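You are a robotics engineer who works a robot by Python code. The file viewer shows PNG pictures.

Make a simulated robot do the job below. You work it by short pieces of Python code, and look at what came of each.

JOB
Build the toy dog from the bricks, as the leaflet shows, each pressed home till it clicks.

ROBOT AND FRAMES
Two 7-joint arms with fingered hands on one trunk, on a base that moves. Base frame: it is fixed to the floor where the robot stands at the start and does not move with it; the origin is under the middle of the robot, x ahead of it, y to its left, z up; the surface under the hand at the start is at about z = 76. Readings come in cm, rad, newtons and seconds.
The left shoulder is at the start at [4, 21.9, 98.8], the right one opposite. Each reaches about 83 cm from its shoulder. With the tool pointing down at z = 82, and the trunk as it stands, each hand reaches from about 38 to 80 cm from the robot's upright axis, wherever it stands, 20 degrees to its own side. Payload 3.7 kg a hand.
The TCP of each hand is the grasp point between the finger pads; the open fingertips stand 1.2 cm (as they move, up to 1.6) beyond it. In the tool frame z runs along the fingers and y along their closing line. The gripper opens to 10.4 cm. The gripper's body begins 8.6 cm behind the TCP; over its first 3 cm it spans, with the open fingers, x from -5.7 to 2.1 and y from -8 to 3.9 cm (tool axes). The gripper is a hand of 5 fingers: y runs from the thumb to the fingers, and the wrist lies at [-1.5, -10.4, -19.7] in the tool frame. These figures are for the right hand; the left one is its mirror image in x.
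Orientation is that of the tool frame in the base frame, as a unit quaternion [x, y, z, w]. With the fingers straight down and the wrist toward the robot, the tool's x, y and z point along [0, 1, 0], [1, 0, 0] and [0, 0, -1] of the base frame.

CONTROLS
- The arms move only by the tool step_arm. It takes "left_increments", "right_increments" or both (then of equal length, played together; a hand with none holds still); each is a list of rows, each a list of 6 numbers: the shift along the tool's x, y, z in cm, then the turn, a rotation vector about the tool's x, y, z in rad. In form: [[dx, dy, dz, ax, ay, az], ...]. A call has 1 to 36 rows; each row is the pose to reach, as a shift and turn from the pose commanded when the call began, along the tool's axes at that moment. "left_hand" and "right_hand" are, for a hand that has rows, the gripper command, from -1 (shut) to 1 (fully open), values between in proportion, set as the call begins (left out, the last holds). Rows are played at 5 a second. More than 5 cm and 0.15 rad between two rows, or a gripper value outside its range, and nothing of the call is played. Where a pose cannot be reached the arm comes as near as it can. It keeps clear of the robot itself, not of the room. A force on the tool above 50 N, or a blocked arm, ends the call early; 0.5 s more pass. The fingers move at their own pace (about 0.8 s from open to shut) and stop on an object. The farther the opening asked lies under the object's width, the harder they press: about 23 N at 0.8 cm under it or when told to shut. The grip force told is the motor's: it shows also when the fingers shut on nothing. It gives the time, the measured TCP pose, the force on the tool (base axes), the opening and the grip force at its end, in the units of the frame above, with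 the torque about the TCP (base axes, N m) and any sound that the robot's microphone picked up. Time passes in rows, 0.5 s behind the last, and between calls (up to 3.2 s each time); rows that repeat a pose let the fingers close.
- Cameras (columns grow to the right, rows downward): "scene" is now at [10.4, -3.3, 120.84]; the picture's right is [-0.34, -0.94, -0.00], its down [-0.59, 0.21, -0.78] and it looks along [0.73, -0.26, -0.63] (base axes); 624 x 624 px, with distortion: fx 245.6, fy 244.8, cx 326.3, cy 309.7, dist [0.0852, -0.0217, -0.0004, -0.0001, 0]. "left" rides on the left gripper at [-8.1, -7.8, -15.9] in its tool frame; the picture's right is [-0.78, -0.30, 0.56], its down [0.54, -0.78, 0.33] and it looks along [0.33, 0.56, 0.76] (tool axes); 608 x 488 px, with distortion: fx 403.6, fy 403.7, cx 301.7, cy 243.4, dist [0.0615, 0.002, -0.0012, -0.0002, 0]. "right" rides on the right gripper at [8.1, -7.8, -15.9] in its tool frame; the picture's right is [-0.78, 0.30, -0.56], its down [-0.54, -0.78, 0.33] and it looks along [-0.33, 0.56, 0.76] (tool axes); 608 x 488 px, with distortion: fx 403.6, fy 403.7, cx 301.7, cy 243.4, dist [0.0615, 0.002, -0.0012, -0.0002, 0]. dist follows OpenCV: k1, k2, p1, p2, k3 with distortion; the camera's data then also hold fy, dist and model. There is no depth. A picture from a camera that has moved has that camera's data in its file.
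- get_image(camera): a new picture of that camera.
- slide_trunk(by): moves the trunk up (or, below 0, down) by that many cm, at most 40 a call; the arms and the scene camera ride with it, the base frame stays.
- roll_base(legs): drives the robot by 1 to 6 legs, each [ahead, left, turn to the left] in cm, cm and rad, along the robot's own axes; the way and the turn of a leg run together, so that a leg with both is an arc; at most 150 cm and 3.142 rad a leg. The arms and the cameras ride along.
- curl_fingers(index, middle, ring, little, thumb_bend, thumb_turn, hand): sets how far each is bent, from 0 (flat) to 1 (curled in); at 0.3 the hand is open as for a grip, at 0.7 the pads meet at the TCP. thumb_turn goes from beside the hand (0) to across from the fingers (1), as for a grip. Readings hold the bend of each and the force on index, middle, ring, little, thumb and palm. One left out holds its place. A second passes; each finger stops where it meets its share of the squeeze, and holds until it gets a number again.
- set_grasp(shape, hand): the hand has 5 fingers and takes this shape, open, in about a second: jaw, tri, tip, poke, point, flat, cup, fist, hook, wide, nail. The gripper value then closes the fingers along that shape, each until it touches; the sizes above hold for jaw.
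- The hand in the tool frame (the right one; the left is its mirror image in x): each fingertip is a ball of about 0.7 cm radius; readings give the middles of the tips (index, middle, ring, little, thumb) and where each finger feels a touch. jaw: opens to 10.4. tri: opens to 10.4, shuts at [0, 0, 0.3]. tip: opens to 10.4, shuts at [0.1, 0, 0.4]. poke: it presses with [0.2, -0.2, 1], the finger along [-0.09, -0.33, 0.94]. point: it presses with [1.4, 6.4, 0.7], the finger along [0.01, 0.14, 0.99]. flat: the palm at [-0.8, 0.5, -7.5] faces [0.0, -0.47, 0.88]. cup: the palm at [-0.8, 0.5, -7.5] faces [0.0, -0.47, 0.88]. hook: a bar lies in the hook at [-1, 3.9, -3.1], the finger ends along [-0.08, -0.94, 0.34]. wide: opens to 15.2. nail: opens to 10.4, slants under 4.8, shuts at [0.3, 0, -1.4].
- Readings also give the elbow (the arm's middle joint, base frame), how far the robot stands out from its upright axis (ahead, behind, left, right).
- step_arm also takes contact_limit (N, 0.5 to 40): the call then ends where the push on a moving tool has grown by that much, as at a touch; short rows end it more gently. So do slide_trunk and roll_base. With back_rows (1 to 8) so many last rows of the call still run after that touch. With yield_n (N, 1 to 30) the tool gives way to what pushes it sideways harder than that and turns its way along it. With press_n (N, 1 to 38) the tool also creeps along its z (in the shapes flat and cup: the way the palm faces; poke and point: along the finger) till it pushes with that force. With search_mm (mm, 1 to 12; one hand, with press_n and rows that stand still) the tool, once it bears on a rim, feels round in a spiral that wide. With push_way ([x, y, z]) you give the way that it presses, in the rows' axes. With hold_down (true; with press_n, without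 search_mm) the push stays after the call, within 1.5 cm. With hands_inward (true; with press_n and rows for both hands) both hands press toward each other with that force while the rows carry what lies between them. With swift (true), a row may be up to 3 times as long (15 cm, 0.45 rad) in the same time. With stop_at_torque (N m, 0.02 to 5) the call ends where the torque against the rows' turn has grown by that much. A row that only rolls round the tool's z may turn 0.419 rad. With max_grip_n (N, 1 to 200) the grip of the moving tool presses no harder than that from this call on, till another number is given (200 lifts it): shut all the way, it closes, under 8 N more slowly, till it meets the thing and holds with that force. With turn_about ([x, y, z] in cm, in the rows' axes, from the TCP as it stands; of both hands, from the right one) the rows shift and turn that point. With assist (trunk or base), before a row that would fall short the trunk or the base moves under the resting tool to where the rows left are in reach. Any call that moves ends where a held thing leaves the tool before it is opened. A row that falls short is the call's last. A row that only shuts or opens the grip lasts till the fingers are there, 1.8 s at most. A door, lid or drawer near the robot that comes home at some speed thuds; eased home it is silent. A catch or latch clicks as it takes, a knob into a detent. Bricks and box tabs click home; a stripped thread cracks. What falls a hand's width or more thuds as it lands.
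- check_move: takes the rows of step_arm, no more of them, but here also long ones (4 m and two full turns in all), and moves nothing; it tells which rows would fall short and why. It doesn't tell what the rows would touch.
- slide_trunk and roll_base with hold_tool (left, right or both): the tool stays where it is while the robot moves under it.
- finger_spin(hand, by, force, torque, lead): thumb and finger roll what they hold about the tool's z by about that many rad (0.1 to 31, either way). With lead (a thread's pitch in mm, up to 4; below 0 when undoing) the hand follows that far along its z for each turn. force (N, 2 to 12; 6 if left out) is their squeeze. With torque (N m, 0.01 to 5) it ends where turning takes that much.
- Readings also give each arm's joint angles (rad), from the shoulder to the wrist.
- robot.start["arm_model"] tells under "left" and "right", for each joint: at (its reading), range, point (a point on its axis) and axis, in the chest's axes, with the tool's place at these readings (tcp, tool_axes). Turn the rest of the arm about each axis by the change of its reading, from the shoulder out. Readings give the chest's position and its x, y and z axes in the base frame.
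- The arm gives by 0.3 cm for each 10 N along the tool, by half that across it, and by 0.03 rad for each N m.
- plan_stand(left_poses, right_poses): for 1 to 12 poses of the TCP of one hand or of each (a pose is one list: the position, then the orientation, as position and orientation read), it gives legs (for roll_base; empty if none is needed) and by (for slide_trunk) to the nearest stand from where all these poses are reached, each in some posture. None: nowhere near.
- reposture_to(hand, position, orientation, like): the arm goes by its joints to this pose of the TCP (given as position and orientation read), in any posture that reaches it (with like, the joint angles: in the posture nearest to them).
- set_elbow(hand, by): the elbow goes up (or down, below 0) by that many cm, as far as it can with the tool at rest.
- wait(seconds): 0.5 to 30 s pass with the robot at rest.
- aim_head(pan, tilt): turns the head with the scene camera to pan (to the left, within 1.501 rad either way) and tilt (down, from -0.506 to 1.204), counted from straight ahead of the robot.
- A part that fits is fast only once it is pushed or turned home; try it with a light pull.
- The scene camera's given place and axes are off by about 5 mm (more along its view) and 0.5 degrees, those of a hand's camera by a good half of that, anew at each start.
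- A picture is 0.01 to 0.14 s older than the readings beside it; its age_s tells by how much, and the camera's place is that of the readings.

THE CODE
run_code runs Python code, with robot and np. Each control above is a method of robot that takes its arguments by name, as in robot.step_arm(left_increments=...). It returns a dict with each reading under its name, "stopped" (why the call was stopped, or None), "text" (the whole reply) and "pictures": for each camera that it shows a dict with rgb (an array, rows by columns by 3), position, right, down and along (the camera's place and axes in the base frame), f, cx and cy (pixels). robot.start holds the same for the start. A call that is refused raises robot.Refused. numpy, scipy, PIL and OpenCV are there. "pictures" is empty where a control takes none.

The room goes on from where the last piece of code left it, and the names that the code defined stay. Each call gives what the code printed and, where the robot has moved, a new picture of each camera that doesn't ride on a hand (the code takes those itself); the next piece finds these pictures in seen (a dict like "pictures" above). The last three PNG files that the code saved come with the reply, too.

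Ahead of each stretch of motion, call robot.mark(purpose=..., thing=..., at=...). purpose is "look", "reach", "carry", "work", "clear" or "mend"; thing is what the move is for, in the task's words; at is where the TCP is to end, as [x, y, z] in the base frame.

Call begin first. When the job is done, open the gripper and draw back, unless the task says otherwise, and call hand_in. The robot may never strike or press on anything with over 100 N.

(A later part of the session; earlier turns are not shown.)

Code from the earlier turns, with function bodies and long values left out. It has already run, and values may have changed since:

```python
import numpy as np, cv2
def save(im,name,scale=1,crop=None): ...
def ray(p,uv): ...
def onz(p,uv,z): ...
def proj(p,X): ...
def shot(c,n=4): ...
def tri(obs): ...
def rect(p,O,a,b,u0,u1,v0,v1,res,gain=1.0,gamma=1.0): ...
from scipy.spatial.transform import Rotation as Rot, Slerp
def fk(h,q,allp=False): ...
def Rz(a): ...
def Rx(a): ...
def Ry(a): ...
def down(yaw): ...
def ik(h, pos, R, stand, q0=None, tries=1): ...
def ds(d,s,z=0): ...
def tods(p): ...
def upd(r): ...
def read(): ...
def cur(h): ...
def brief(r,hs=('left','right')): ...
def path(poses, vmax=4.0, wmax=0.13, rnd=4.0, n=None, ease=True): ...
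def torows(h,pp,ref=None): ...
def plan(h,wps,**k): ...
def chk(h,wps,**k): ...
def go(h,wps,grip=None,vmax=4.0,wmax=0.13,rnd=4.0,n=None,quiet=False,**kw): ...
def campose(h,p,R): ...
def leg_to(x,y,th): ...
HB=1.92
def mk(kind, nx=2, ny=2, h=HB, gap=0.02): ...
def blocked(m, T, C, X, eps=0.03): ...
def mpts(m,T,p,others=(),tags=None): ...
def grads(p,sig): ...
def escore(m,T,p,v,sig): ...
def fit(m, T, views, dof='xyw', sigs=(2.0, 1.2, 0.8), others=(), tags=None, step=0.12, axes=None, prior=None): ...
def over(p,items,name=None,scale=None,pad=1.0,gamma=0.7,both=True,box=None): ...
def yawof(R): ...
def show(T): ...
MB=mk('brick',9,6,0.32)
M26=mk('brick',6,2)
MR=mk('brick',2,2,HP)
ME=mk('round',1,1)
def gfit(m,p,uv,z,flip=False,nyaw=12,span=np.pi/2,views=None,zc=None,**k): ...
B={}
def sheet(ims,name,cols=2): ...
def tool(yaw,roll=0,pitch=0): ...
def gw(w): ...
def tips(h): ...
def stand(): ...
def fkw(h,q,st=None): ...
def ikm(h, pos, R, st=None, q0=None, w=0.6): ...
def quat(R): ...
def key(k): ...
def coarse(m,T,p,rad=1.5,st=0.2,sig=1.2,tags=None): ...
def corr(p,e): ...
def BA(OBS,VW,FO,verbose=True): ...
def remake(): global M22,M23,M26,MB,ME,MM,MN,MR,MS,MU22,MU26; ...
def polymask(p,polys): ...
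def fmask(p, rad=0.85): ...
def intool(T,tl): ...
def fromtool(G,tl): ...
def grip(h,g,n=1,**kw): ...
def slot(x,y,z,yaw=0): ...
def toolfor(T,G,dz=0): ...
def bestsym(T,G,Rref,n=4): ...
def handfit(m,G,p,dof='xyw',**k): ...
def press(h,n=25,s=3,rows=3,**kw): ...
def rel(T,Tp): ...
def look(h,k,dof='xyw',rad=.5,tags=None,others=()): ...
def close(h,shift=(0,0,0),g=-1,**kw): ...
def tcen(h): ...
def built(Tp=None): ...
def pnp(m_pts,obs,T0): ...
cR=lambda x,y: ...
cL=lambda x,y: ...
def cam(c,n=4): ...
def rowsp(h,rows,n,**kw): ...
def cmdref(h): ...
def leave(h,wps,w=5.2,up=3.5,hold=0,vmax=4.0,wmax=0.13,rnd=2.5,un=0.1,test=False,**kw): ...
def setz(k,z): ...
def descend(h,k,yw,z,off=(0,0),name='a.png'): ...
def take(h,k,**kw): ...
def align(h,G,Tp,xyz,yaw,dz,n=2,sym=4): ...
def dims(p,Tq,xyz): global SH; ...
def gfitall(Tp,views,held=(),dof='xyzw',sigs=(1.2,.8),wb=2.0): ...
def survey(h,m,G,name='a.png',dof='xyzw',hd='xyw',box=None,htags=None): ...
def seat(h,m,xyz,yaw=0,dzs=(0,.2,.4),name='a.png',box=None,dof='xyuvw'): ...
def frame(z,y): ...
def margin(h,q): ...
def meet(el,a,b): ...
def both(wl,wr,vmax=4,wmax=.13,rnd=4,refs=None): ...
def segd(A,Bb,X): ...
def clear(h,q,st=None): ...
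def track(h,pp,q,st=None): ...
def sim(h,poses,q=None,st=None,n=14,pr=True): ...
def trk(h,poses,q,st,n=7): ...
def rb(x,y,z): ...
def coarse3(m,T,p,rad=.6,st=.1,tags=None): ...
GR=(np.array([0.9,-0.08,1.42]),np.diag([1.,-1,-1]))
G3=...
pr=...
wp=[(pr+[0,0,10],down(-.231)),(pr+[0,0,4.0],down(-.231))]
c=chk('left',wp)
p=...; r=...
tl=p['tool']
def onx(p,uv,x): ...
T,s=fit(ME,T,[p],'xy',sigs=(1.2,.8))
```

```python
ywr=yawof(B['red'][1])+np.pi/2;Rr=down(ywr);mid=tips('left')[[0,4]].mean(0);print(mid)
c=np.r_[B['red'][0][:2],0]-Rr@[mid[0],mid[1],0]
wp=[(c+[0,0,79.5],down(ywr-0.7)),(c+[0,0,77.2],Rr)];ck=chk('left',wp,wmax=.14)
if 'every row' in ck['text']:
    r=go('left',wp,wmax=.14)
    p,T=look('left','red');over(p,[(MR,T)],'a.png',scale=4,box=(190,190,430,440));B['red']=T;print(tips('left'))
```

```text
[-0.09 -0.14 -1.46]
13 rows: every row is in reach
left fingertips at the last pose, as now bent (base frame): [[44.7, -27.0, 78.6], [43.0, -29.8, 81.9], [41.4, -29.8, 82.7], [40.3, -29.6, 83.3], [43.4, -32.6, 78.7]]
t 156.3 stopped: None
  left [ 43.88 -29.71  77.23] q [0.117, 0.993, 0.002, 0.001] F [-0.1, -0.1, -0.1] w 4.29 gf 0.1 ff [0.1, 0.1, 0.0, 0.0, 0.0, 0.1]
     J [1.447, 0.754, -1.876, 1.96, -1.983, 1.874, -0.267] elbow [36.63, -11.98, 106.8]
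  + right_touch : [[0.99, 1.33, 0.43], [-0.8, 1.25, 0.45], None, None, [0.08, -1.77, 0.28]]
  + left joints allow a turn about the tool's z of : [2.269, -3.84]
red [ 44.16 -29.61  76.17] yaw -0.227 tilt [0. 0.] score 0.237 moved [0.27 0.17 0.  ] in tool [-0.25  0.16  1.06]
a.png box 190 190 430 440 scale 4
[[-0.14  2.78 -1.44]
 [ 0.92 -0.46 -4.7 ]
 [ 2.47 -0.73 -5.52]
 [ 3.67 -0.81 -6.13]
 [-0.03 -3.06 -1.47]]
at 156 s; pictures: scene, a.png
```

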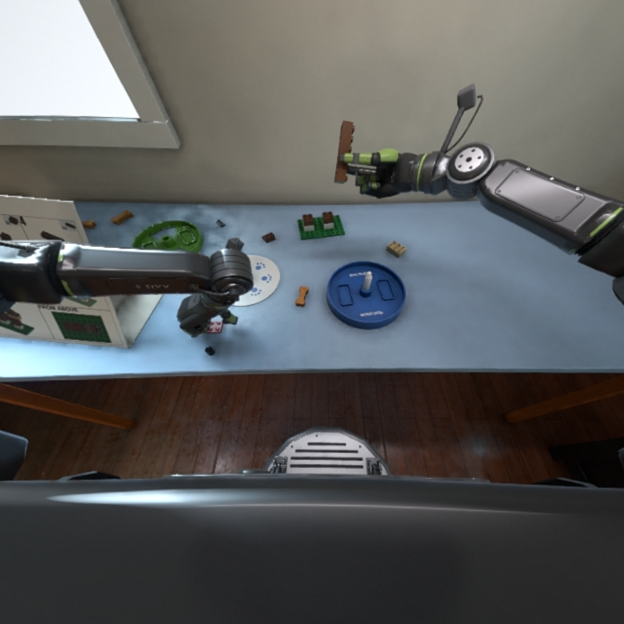

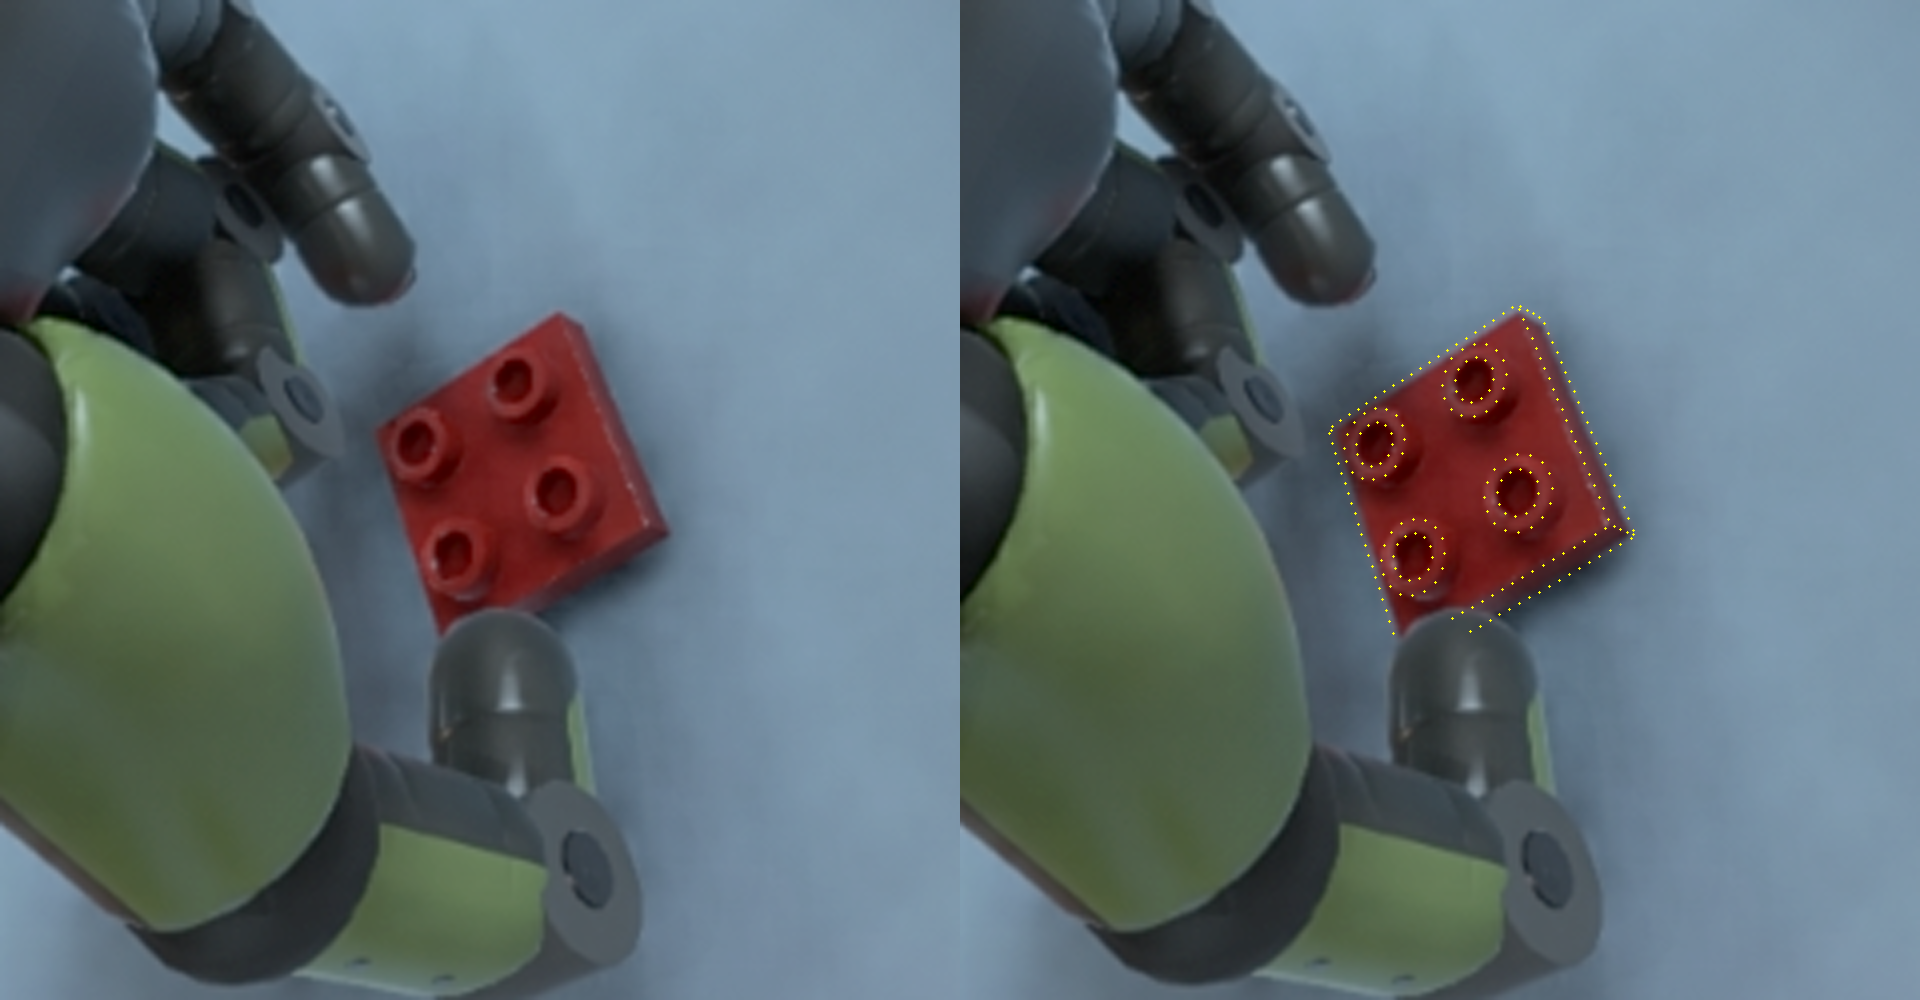

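```python
r=upd(robot.step_arm(left_increments=[[-0.05,0.3,0.8,0,0,0],[-0.05,0.3,1.2,0,0,0]]));brief(r,['left'])
r=rowsp('left',[[0]*6]*6,3);print(tips('left'))
p=fmask(cam('left'));T=coarse(MR,B['red'],p,rad=.4,st=.1);T,s=fit(MR,T,[p],'xyw',sigs=(1.2,.8));print(show(T),intool(T,cur('left'))[0])
over(p,[(MR,T)],'a.png',scale=4,box=(190,190,430,440));B['red']=T
```

```text
t 157.4 stopped: None
  left [ 44.09 -29.31  76.18] q [0.118, 0.993, -0.001, 0.0] F [-0.6, -1.0, -0.3] w 4.29 gf 0.1 ff [0.0, 0.1, 0.1, 0.1, 0.1, 0.0]
     J [1.477, 0.744, -1.951, 1.944, -1.979, 1.813, -0.257] elbow [37.05, -12.46, 107.4]
  + right_touch : [[0.97, 1.35, 0.46], [-0.76, 1.3, 0.49], None, None, [0.13, -1.84, 0.3]]
  + left joints allow a turn about the tool's z of : [2.094, -3.84]
t 158.8 stopped: None
  left [ 44.09 -29.19  75.44] q [0.118, 0.993, 0.0, 0.0] F [-0.2, 0.0, 0.3] w 4.29 gf 0.0 ff [0.0, 0.1, 0.1, 0.1, 0.0, 0.0]
     J [1.464, 0.74, -1.957, 1.934, -1.991, 1.801, -0.255] elbow [37.29, -12.46, 107.17]
  + left_mean force : [-0.01, 0.12, -0.11]
  + right_mean force : [0.05, 0.02, 0.27]
  + right_touch : [[1.01, 1.43, 0.47], [-0.71, 1.29, 0.45], None, None, [0.11, -1.76, 0.33]]
  + left joints allow a turn about the tool's z of : [2.094, -3.84]
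[[-0.14  2.78 -1.44]
 [ 0.92 -0.46 -4.7 ]
 [ 2.47 -0.73 -5.52]
 [ 3.67 -0.81 -6.13]
 [-0.03 -3.06 -1.47]]
[ 44.26 -29.52  76.17] yaw -0.223 tilt [0. 0.] [-0.25 -0.28 -0.73]
a.png box 190 190 430 440 scale 4
at 159 s; pictures: scene, a.png
```

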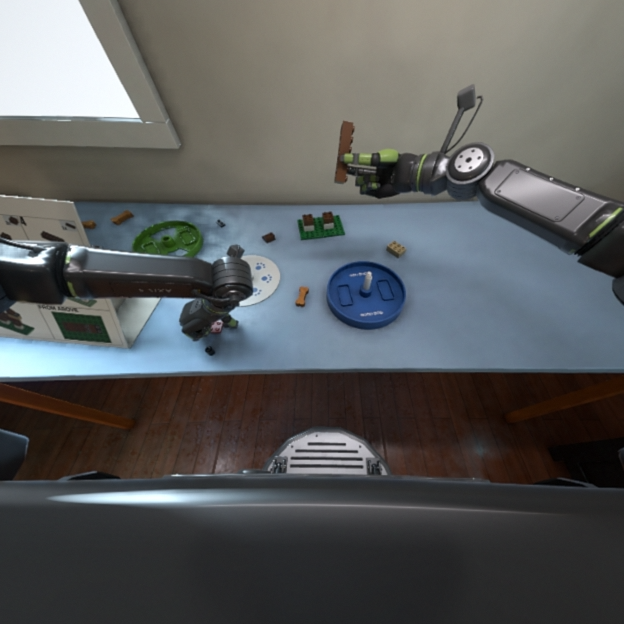

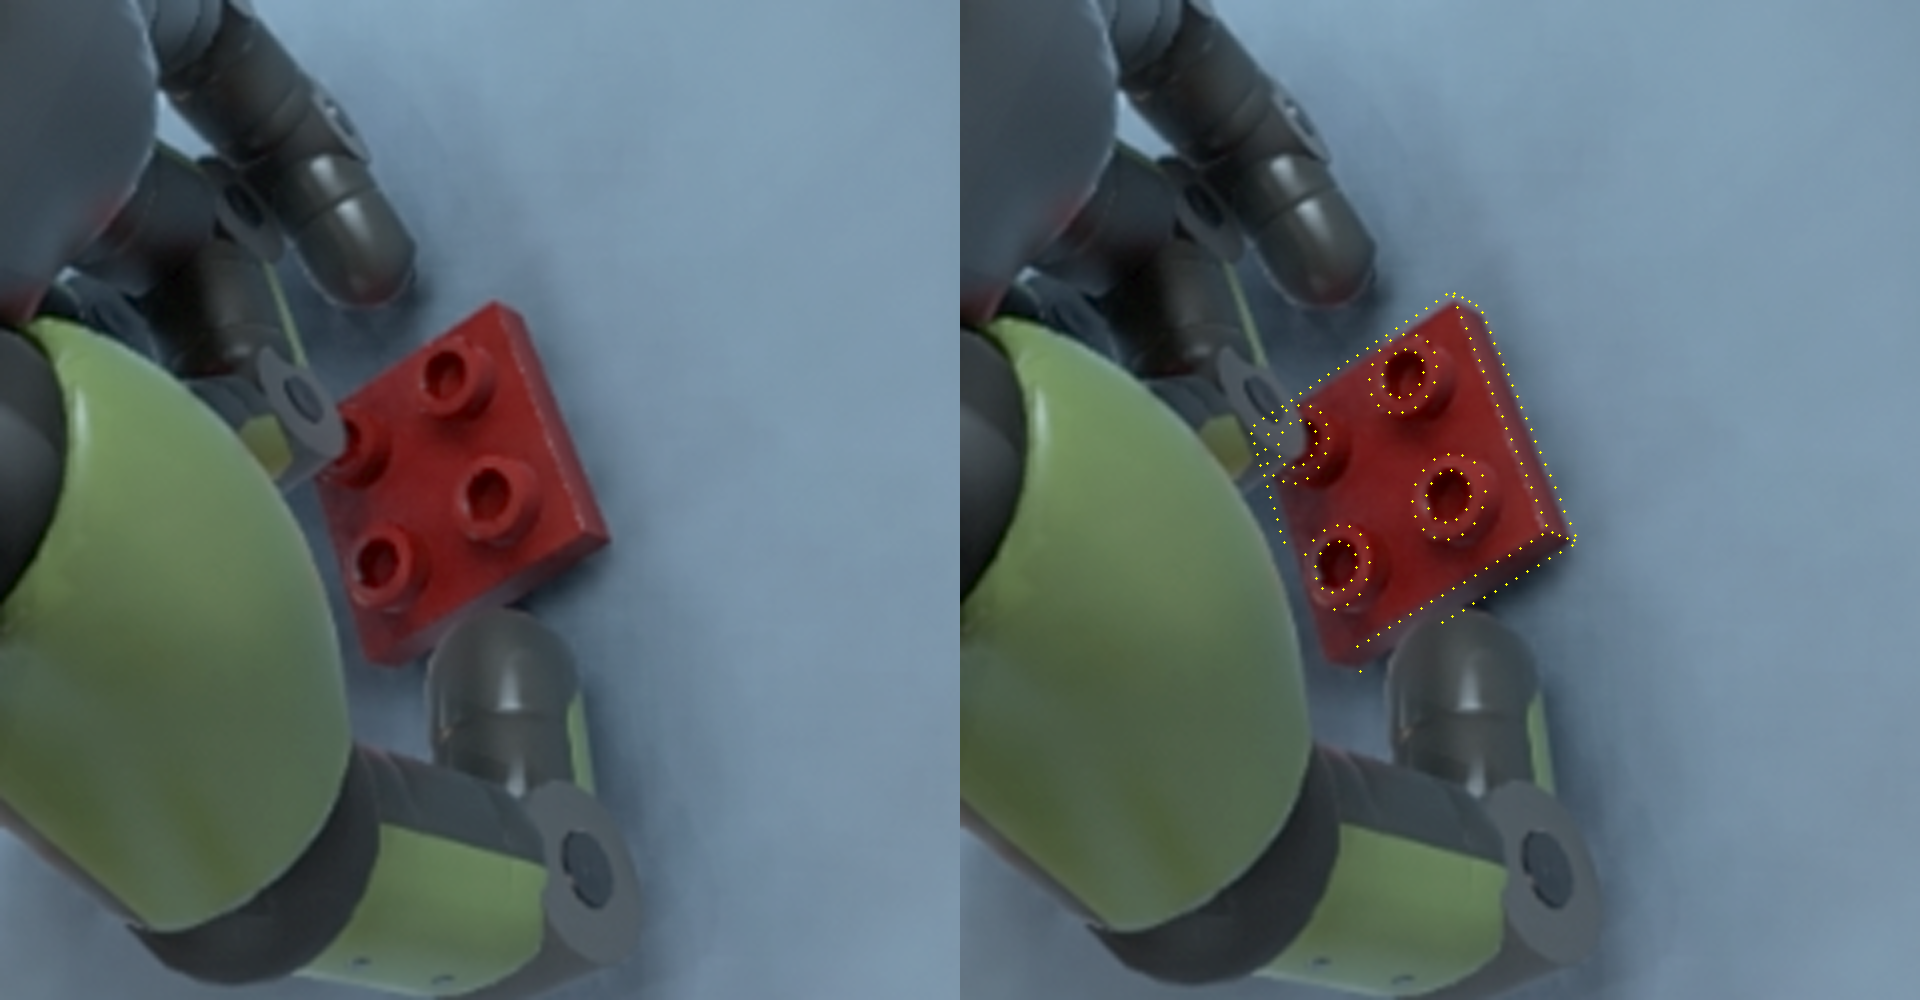

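```python
r=rowsp('left',[[0]*6]*5,3)
if r['left_wrist_force'][2]>1.2 or r.get('left_mean force',[0,0,0])[2]>1:
    r=rowsp('left',[[0]*6]*6,3,left_hand=-1,max_grip_n=5);print(tips('left'))
p=fmask(cam('left'));save(((p['rgb']/255.)**0.7*255).astype(np.uint8),'a.png',5,(200,200,420,430))
```

```text
t 159.9 stopped: None
  left [ 44.   -29.4   75.43] q [0.117, 0.993, 0.0, 0.001] F [-0.1, 0.4, 2.3] w 4.3 gf 0.0 ff [1.8, 0.0, 0.0, 0.1, 1.0, 0.0]
     J [1.459, 0.737, -1.958, 1.93, -1.995, 1.799, -0.253] elbow [37.2, -12.66, 106.9]
  + left_mean force : [-0.11, 0.27, 2.48]
  + left_touch : [[-0.49, 2.47, -0.76], None, None, None, [0.18, -2.36, -0.65]]
  + right_mean force : [-0.19, -0.1, -0.24]
  + right_touch : [[1.01, 1.41, 0.36], [-0.75, 1.25, 0.48], None, None, [0.13, -1.8, 0.32]]
  + left joints allow a turn about the tool's z of : [2.094, -3.84]
t 161.6 stopped: None
  left [ 44.04 -29.39  75.26] q [0.118, 0.993, 0.0, 0.001] F [-1.0, -0.2, 3.9] w 2.74 gf 4.6 ff [7.5, 0.0, 0.0, 0.0, 6.6, 0.0]
     J [1.459, 0.737, -1.957, 1.929, -1.993, 1.799, -0.255] elbow [37.2, -12.66, 106.9]
  + left_mean force : [-0.14, 0.43, 3.1]
  + left_touch : [[-0.23, 1.56, -0.98], None, None, None, [-0.04, -1.65, -1.04]]
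  + right_mean force : [-0.01, -0.09, 0.15]
  + right_touch : [[1.05, 1.38, 0.43], [-0.71, 1.34, 0.44], None, None, [0.09, -1.78, 0.33]]
  + left joints allow a turn about the tool's z of : [2.094, -3.84]
[[-0.27  1.96 -1.39]
 [ 0.95 -0.28 -5.28]
 [ 2.53 -0.64 -6.06]
 [ 3.57 -0.74 -6.72]
 [-0.18 -2.3  -1.44]]
at 162 s; pictures: scene, a.png
```

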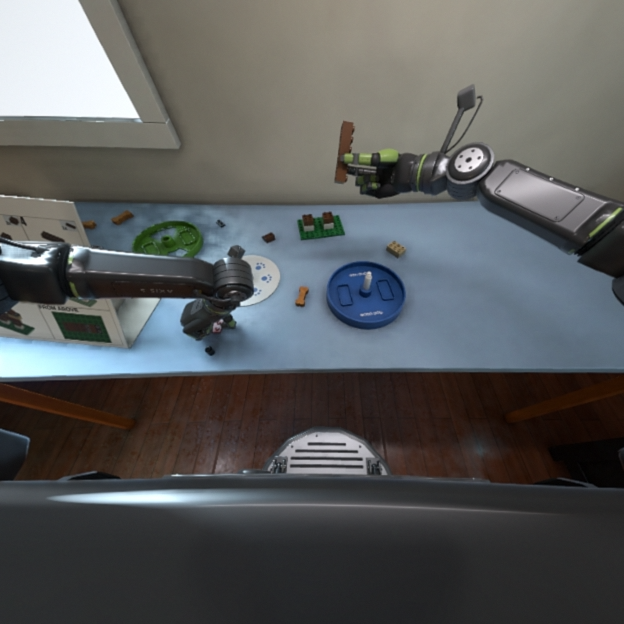

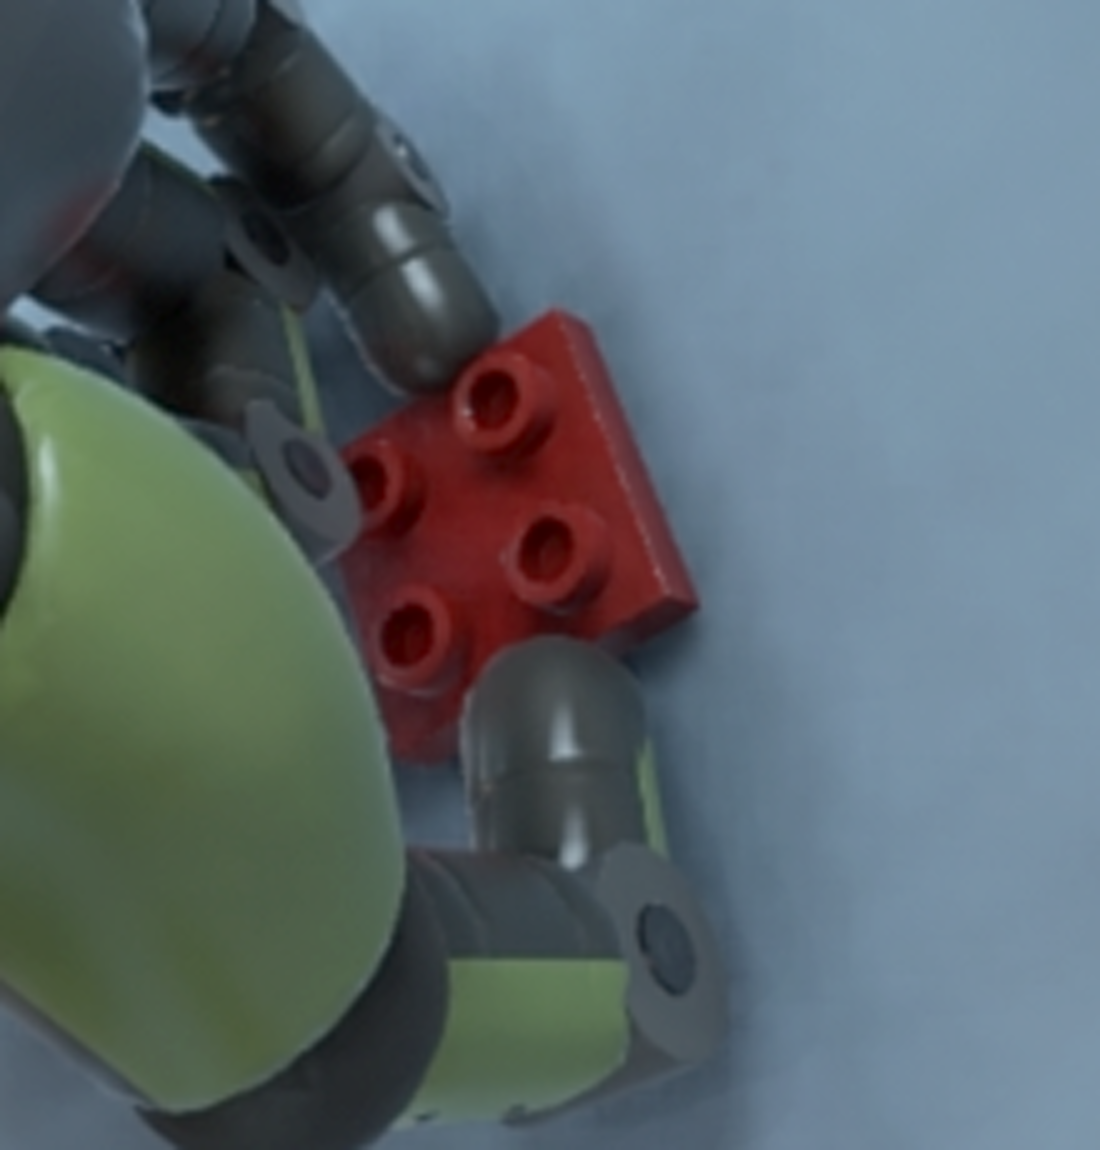

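```python
T,s=fit(MR,(np.r_[B['red'][0][:2],76.05],B['red'][1]),[p],'xyw',sigs=(1.5,.8));GRed=intool(T,cur('left'));print(GRed[0],yawof(GRed[1]))
robot.mark(purpose='carry',thing='red plate',at=list(map(float,slot(2.4,0,3*HB)[0])))
r=upd(robot.step_arm(left_increments=[[0,0,-z,0,0,0] for z in(.8,1.6,2.4,3.2,4.0)]));brief(r,['left'])
p=fmask(cam('left'));G3,T,s=handfit(MR,GRed,p,'xyuvw');print(G3[0],Rot.from_matrix(G3[1]@GRed[1].T).as_rotvec()*100)
over(p,[(MR,T)],'a.png',scale=4,box=(200,200,420,430))
f=Rz(stand()[2])[:,0];st=stand();st[0]+=f[0]*15;st[1]+=f[1]*15
for tgt in(ds(62,-25,92),ds(62,-28,97)):
    q=sim('left',[cur('left'),(cur('left')[0]+[0,0,5],down(1.0)),(tgt,down(-.09))]);print('after drive',clear('left',q,st))
    sim('left',[(tgt+f*15,down(-.09)),(slot(2.4,0,12)[0],down(-.09)),(slot(2.4,0,5)[0],down(-.09))],q,st)
tR=slot(0.1,0,2*HB+10)[0]-f*15
q=sim('right',[cur('right'),(tR,down(-.09))]);sim('right',[(tR+f*15,down(-.09)),(slot(0.1,0,2*HB+1.5)[0],down(-.09))],q,st)
```

```text
[-0.21 -0.08 -0.79] 3.1383190000115815
t 163.0 stopped: None
  left [ 43.98 -29.36  79.14] q [0.118, 0.993, -0.001, 0.0] F [0.1, -0.9, 0.4] w 2.65 gf 5.4 ff [4.6, 0.1, 0.0, 0.0, 4.4, 0.1]
     J [1.576, 0.756, -1.981, 1.988, -1.908, 1.824, -0.253] elbow [37.09, -11.75, 110.15]
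  + left_touch : [[-0.12, 1.49, -0.96], None, None, None, [0.01, -1.58, -1.01]]
  + right_touch : [[1.01, 1.36, 0.32], [-0.78, 1.32, 0.42], None, None, [0.0, -1.76, 0.36]]
  + left joints allow a turn about the tool's z of : [2.094, -3.84]
[-0.36 -0.17 -0.79] [ 5.03 -0.76  1.05]
a.png box 200 200 420 430 scale 4
left err 0.00 margin 0.18 clear leaflet/table/peg [12.22  5.16 25.6 ] q [ 1.89  0.81 -1.93  1.97 -2.07  1.25 -1.67] elbow [ 37.07  -0.33 117.16]
after drive [ 7.48 16.5  28.88]
left err 0.00 margin 0.46 clear leaflet/table/peg [ 7.03  6.02 20.47] q [ 1.56  0.06 -1.92  1.07 -2.08  1.09 -1.7 ] elbow [ 61.24 -22.31 109.75]
left err 0.00 margin 0.18 clear leaflet/table/peg [12.22  5.16 26.13] q [ 1.94  0.73 -1.83  1.93 -1.96  1.35 -1.7 ] elbow [ 38.15  -2.28 119.12]
after drive [ 9.21 21.5  30.97]
left err 0.00 margin 0.46 clear leaflet/table/peg [ 8.73  6.02 20.47] q [ 1.56  0.06 -1.9   1.07 -2.09  1.1  -1.7 ] elbow [ 61.23 -22.22 109.5 ]
right err 0.00 margin 0.49 clear leaflet/table/peg [32.55 14.86 14.76] q [ 1.83  0.09 -2.05  1.17  1.42 -0.86  1.05] elbow [ 44.93 -67.04 117.84]
right err 0.00 margin 0.44 clear leaflet/table/peg [37.95  6.36 17.02] q [ 1.68  0.05 -2.13  1.12  1.29 -0.75  1.16] elbow [ 60.67 -66.08 113.19]
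at 163 s; pictures: scene, a.png
```

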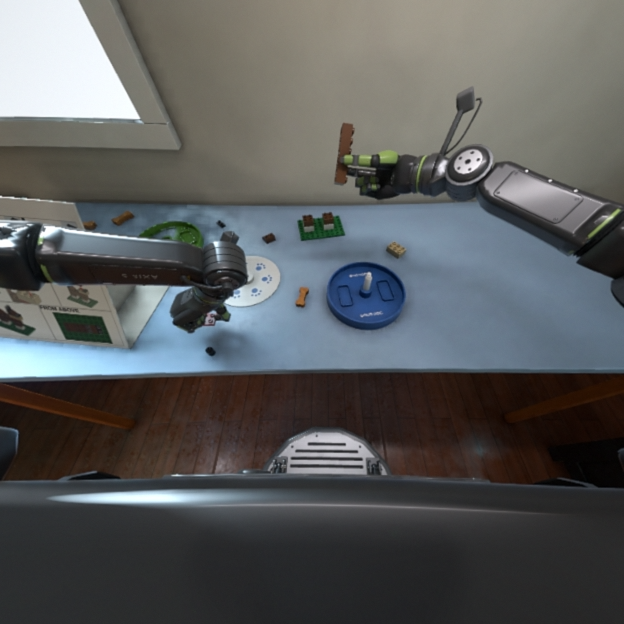

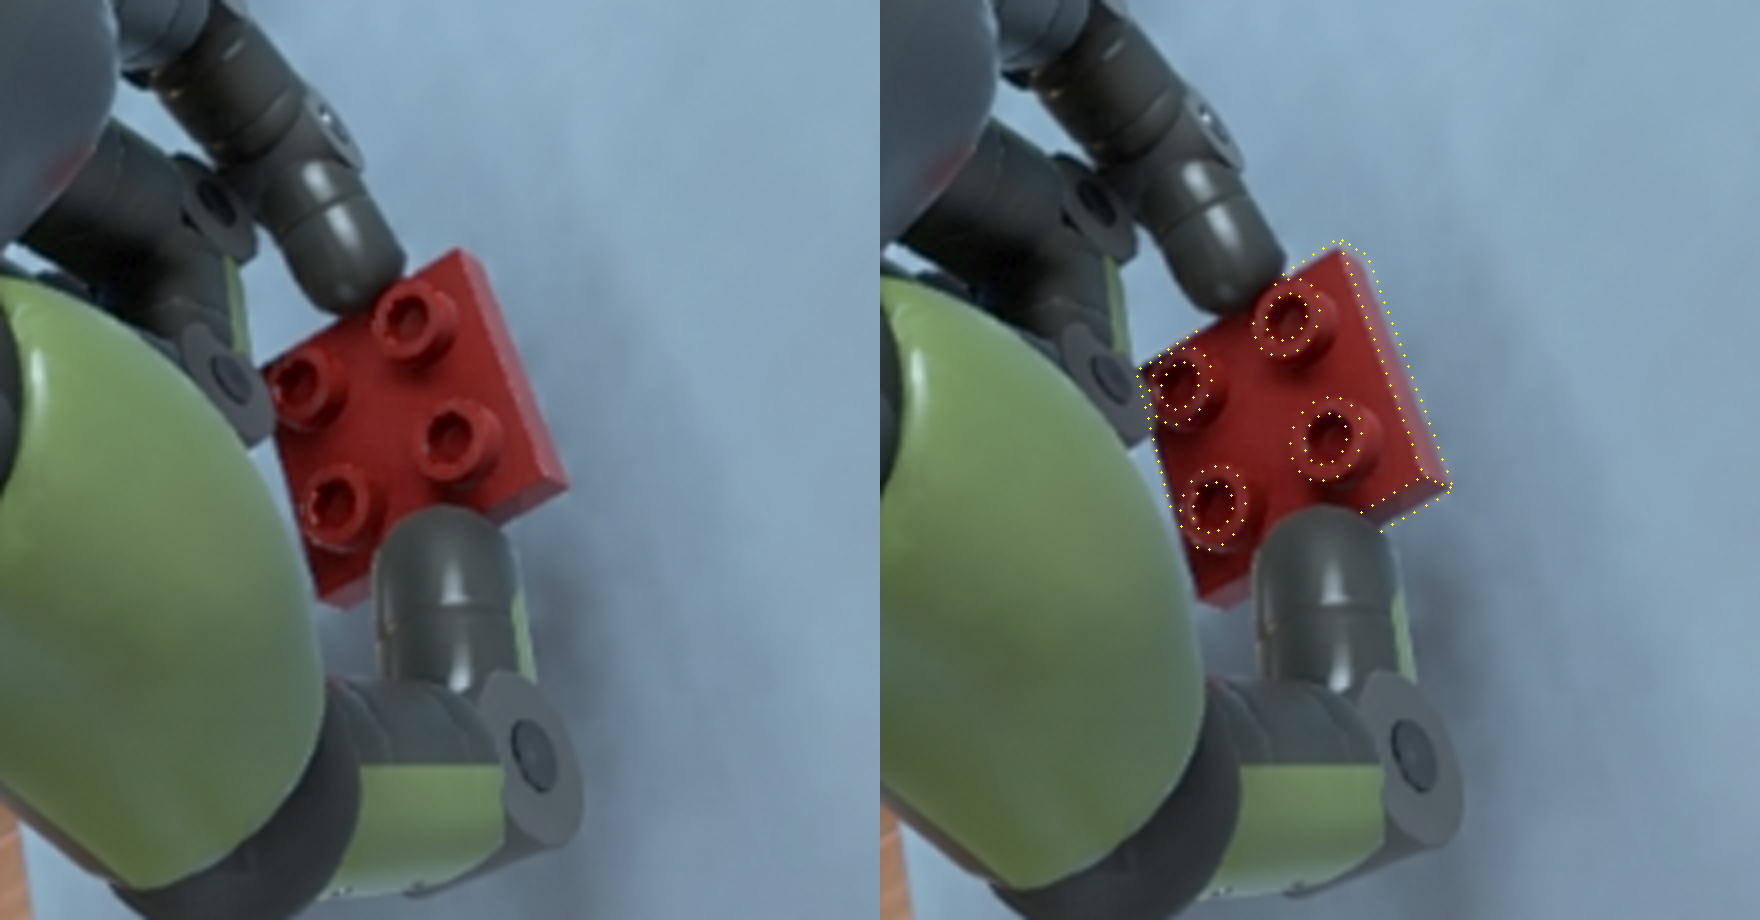

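```python
GRed=(np.array([-0.25,-0.08,-0.72]),GRed[1])
GLg=handfit(M26,(np.array([0.87,-0.09,1.5]),GR[1]),fmask(cam('right')),'xyw')[0];print(GLg[0],yawof(GLg[1]))
TG=bestsym(slot(-0.8,0,2*HB),GLg,down(-.09),2);ph,Rh=toolfor(TG,GLg,1.2)
robot.mark(purpose='carry',thing='brown 2x6 brick',at=list(map(float,toolfor(TG,GLg)[0])))
wl=[(cur('left')[0]+[0,0,5],down(1.0)),(ds(61,-24,94),down(-.09))];wr=[(ph-f*15+[0,0,6],Rh)]
a=both(wl,wr,vmax=3.5,wmax=.12);c=robot.check_move(**a);print(len(a['left_increments']),c['text'])
if 'every row' in c['text']:
    r=upd(robot.step_arm(**a));brief(r)
    print(clear('left',np.array(r['left_joint angles']),st),clear('right',np.array(r['right_joint angles']),st))
    if r['left_gripper_width']>2.2 and clear('left',np.array(r['left_joint angles']),st).min()>4:
        r=upd(robot.roll_base(legs=[[15.0,0,0]]));brief(r);print(r['robot x, y, heading'],tods(np.r_[r['robot x, y, heading'][:2],0]))
        r=go('right',[(ph,Rh)],vmax=2.5)
        p,G2,Tp=survey('right',M26,GLg,box=(110,190,400,450))
```

```text
[ 0.83 -0.03  1.5 ] 0.03460025584536555
17 every row is in reach
left fingertips at the last pose, as now bent (base frame): [[54.7, -39.6, 95.4], [52.5, -38.2, 99.7], [52.4, -36.6, 100.3], [52.5, -35.4, 100.9], [50.5, -39.1, 95.5]]
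right fingertips at the last pose, as now bent (base frame): [[61.6, -58.9, 88.7], [61.5, -60.7, 88.6], [59.1, -62.3, 95.7], [58.9, -63.5, 96.2], [57.5, -59.5, 88.8]]
t 167.6 stopped: None
  left [ 52.61 -39.02  93.94] q [0.737, 0.676, 0.001, -0.003] F [1.2, 0.4, -0.1] w 2.65 gf 4.9 ff [4.4, 0.0, 0.0, 0.1, 4.4, 0.0]
     J [1.925, 0.864, -1.887, 2.007, -2.028, 1.297, -1.721] elbow [34.53, -8.69, 117.37]
  right [ 59.6  -59.73  89.12] q [0.726, 0.687, -0.001, 0.001] F [0.0, 0.6, 0.0] w 1.92 gf 22.7 ff [11.1, 12.2, 0.1, 0.0, 23.4, 0.1]
     J [1.812, 0.093, -2.054, 1.161, 1.422, -0.833, 1.018] elbow [25.43, -76.46, 116.92]
  + left_touch : [[-0.06, 1.43, -1.01], None, None, None, [0.07, -1.62, -0.88]]
  + right_touch : [[1.01, 1.51, 0.44], [-0.79, 1.26, 0.45], None, None, [0.08, -1.86, 0.37]]
  + left joints allow a turn about the tool's z of : [0.873, -5.236]
  + right joints allow a turn about the tool's z of : [1.047, -1.222]
[ 8.26 19.   31.05] [38.06 14.15 22.44]
t 169.7 stopped: None
  left [ 67.32 -43.16  93.89] q [0.737, 0.676, 0.001, -0.003] F [0.5, 0.4, -0.5] w 2.65 gf 4.6 ff [4.3, 0.0, 0.0, 0.0, 4.4, 0.1]
     J [1.925, 0.864, -1.887, 2.011, -2.028, 1.299, -1.719] elbow [48.93, -12.61, 117.69]
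  right [ 74.29 -63.93  89.16] q [0.726, 0.687, -0.001, 0.001] F [-0.9, -0.6, 0.7] w 1.95 gf 22.8 ff [12.8, 12.0, 0.0, 0.0, 24.9, 0.0]
     J [1.813, 0.093, -2.054, 1.162, 1.422, -0.833, 1.019] elbow [40.5, -80.63, 116.96]
  + left_touch : [[-0.06, 1.5, -0.98], None, None, None, [0.01, -1.58, -0.88]]
  + right_touch : [[0.98, 1.31, 0.42], [-0.86, 1.31, 0.47], None, None, [0.09, -1.77, 0.3]]
[13.07, -49.08, -0.275] [ 25.46 -43.95   0.  ]
t 171.2 stopped: None
  right [ 74.3  -63.71  82.89] q [0.726, 0.687, -0.001, 0.001] F [0.8, 0.0, -0.8] w 1.92 gf 23.2 ff [11.8, 11.9, 0.0, 0.0, 23.8, 0.1]
     J [1.67, 0.084, -2.04, 1.133, 1.26, -0.796, 1.093] elbow [41.13, -80.81, 112.7]
  + left_touch : [[-0.18, 1.45, -1.01], None, None, None, [-0.18, -1.7, -0.86]]
  + right_touch : [[0.93, 1.26, 0.44], [-0.86, 1.25, 0.54], None, None, [0.13, -1.76, 0.31]]
  + right joints allow a turn about the tool's z of : [1.047, -1.047]
in hand [ 0.81 -0.09  1.5 ] yaw 0.055 was [ 0.83 -0.03  1.5 ] touch -0.25
plate [ 73.82 -63.75  76.16] yaw -1.656 tilt [0. 0.] | rel [-0.88  0.37  4.82] yaw 3.117 tilt [-0. -0.]
a.png box 110 190 400 450 scale 4
at 171 s; pictures: scene
```

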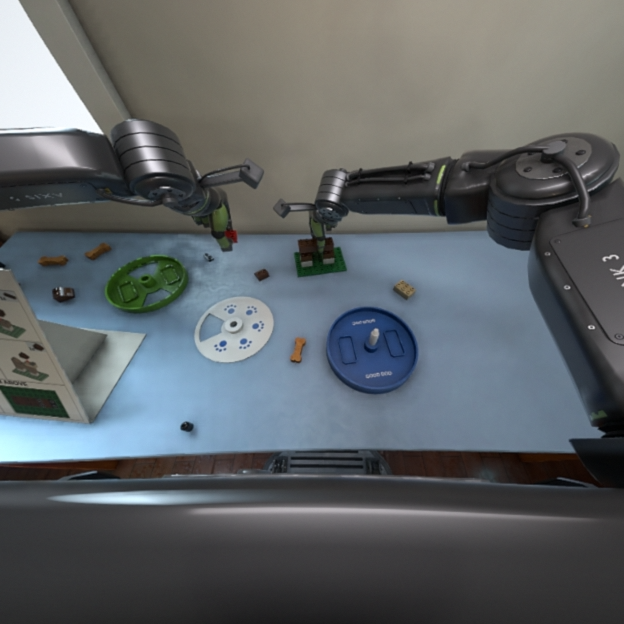

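```python
for d in('xyvw','xyuvw','xyzuvw'):
    G3,Th,s=handfit(M26,G2,p,d);print(d,G3[0],Rot.from_matrix(G3[1]@GR[1].T).as_rotvec()*100,round(s,4))
G3,Th,s=handfit(M26,G2,p,'xyuvw')
over(p,[(M26,Th),(MB,Tp)]+built(Tp),'a.png',scale=3,box=(110,190,400,450),gamma=.55);
```

```text
xyvw [ 0.88 -0.09  1.5 ] [0.08 2.77 4.27] 0.2096
xyuvw [ 0.87 -0.11  1.5 ] [1.09 2.42 4.55] 0.2096
xyzuvw [ 0.87 -0.1   1.51] [1.15 2.27 4.59] 0.2094
a.png box 110 190 400 450 scale 3
at 171 s; pictures: a.png
```

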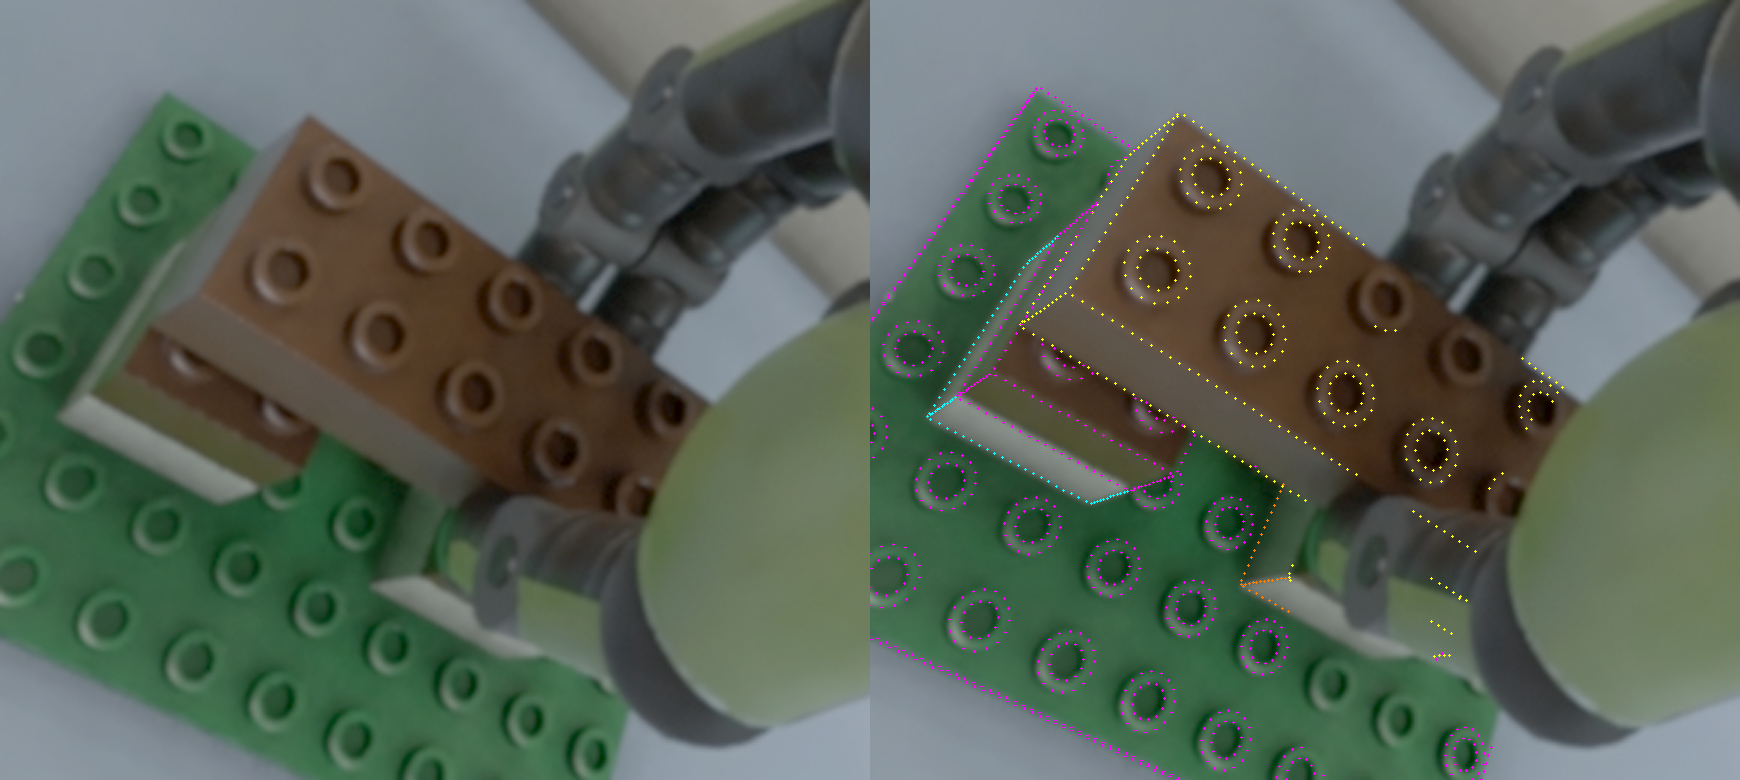

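```python
G3,Th,s=handfit(M26,G2,p,'xyvw')
r=align('right',G3,Tp,(-0.8,0,2*HB),0,0.55,sym=2)
p,G2,Tp=survey('right',M26,G3,hd='xyvw',box=(130,200,380,430))
```

```text
shift [-0.37 -0.09 -0.41] turn [-2.49  0.11  1.26]
t 172.1 stopped: None
  right [ 73.86 -64.05  82.58] q [0.722, 0.692, -0.005, 0.009] F [-0.6, -0.3, -0.2] w 1.92 gf 22.9 ff [11.3, 11.8, 0.0, 0.0, 23.3, 0.0]
     J [1.67, 0.091, -2.053, 1.155, 1.234, -0.792, 1.103] elbow [40.71, -80.84, 112.83]
  + left_touch : [[-0.08, 1.5, -0.99], None, None, None, [-0.21, -1.68, -0.97]]
  + right_touch : [[0.83, 1.34, 0.42], [-0.78, 1.24, 0.52], None, None, [0.1, -1.78, 0.32]]
  + right joints allow a turn about the tool's z of : [1.047, -1.222]
in hand [ 0.88 -0.1   1.5 ] yaw 0.039 was [ 0.88 -0.09  1.5 ] touch -0.24
plate [ 73.77 -63.87  76.27] yaw -1.658 tilt [0. 0.] | rel [-0.68 -0.03  4.4 ] yaw -3.136 tilt [ 0.01 -0.01]
a.png box 130 200 380 430 scale 4
at 172 s; pictures: scene, a.png
```

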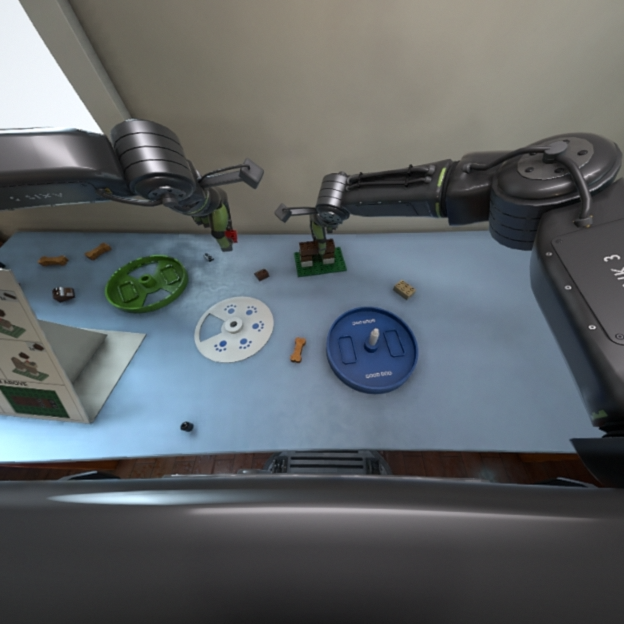

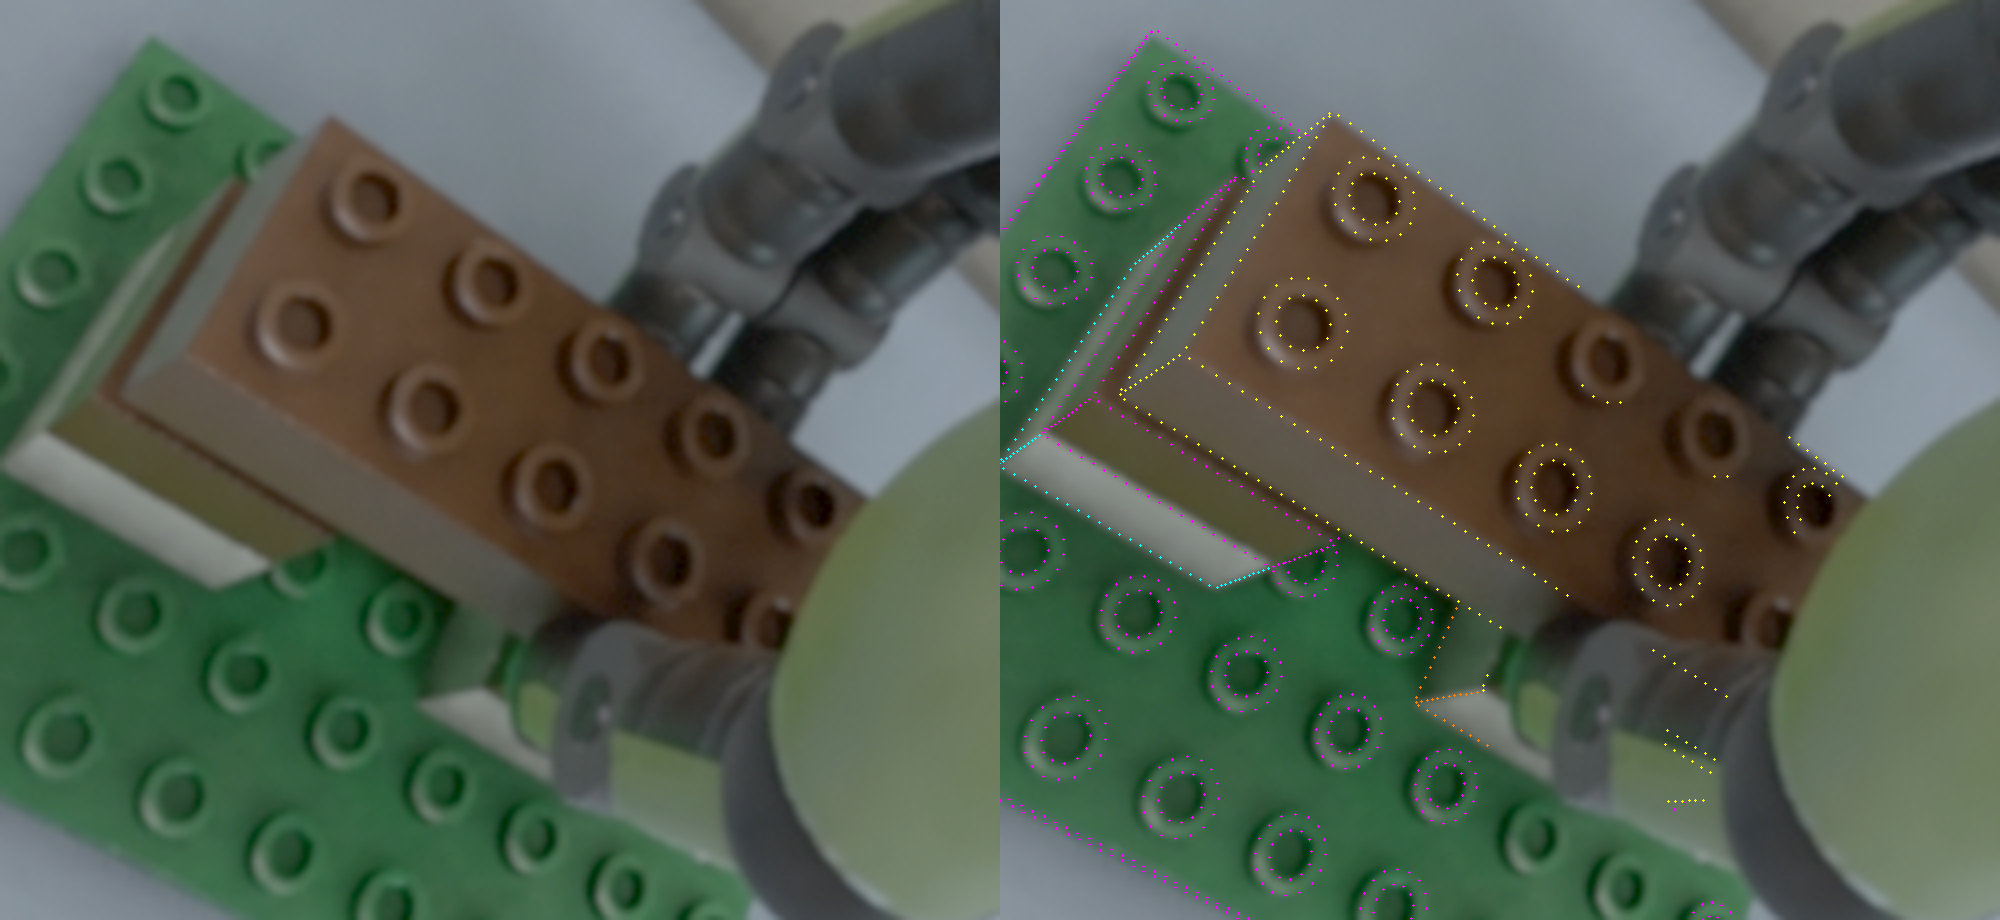

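```python
B['plate']=Tp
r=upd(robot.step_arm(right_increments=[[0.11,0.03,0.1,0,0,0.004]]))
robot.mark(purpose='work',thing='brown 2x6 brick',at=[73.9,-63.95,82.0])
r=rowsp('right',[[0]*6]*8,22)
p,Tp=seat('right',M26,(-0.8,0,2*HB),box=(130,200,380,430))
```

```text
t 174.5 stopped: None
  right [ 74.06 -63.68  81.94] q [0.722, 0.692, -0.006, 0.01] F [-3.0, -0.5, 20.3] w 2.15 gf 23.2 ff [11.0, 13.9, 0.0, 0.0, 27.5, 0.1]
     J [1.642, 0.073, -2.046, 1.114, 1.227, -0.787, 1.087] elbow [41.35, -79.99, 112.13]
  + left_mean force : [0.18, -0.39, 0.16]
  + left_touch : [[0.02, 1.49, -0.93], None, None, None, [0.08, -1.62, -0.95]]
  + right_mean force : [-2.19, -0.72, 14.88]
  + right_touch : [[0.77, 1.16, 0.33], [-0.84, 1.24, 0.35], None, None, [0.06, -1.97, 0.34]]
  + right joints allow a turn about the tool's z of : [1.047, -1.047]
plate [ 73.79 -63.66  76.33] yaw -1.651 tilt [0. 0.]
0 [-0.77  0.08  3.84] yaw -0.007 tilt [0.02 0.01] 0.2036 tool [ 0.8  -0.17  1.36]
0.2 [-0.81 -0.    4.04] yaw -0.008 tilt [0.01 0.  ] 0.2 tool [ 0.85 -0.25  1.15]
0.4 [-0.82 -0.06  4.24] yaw -0.013 tilt [-0.   -0.01] 0.1862 tool [ 0.85 -0.31  0.95]
a.png box 130 200 380 430 scale 4
at 175 s; pictures: scene, a.png
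```

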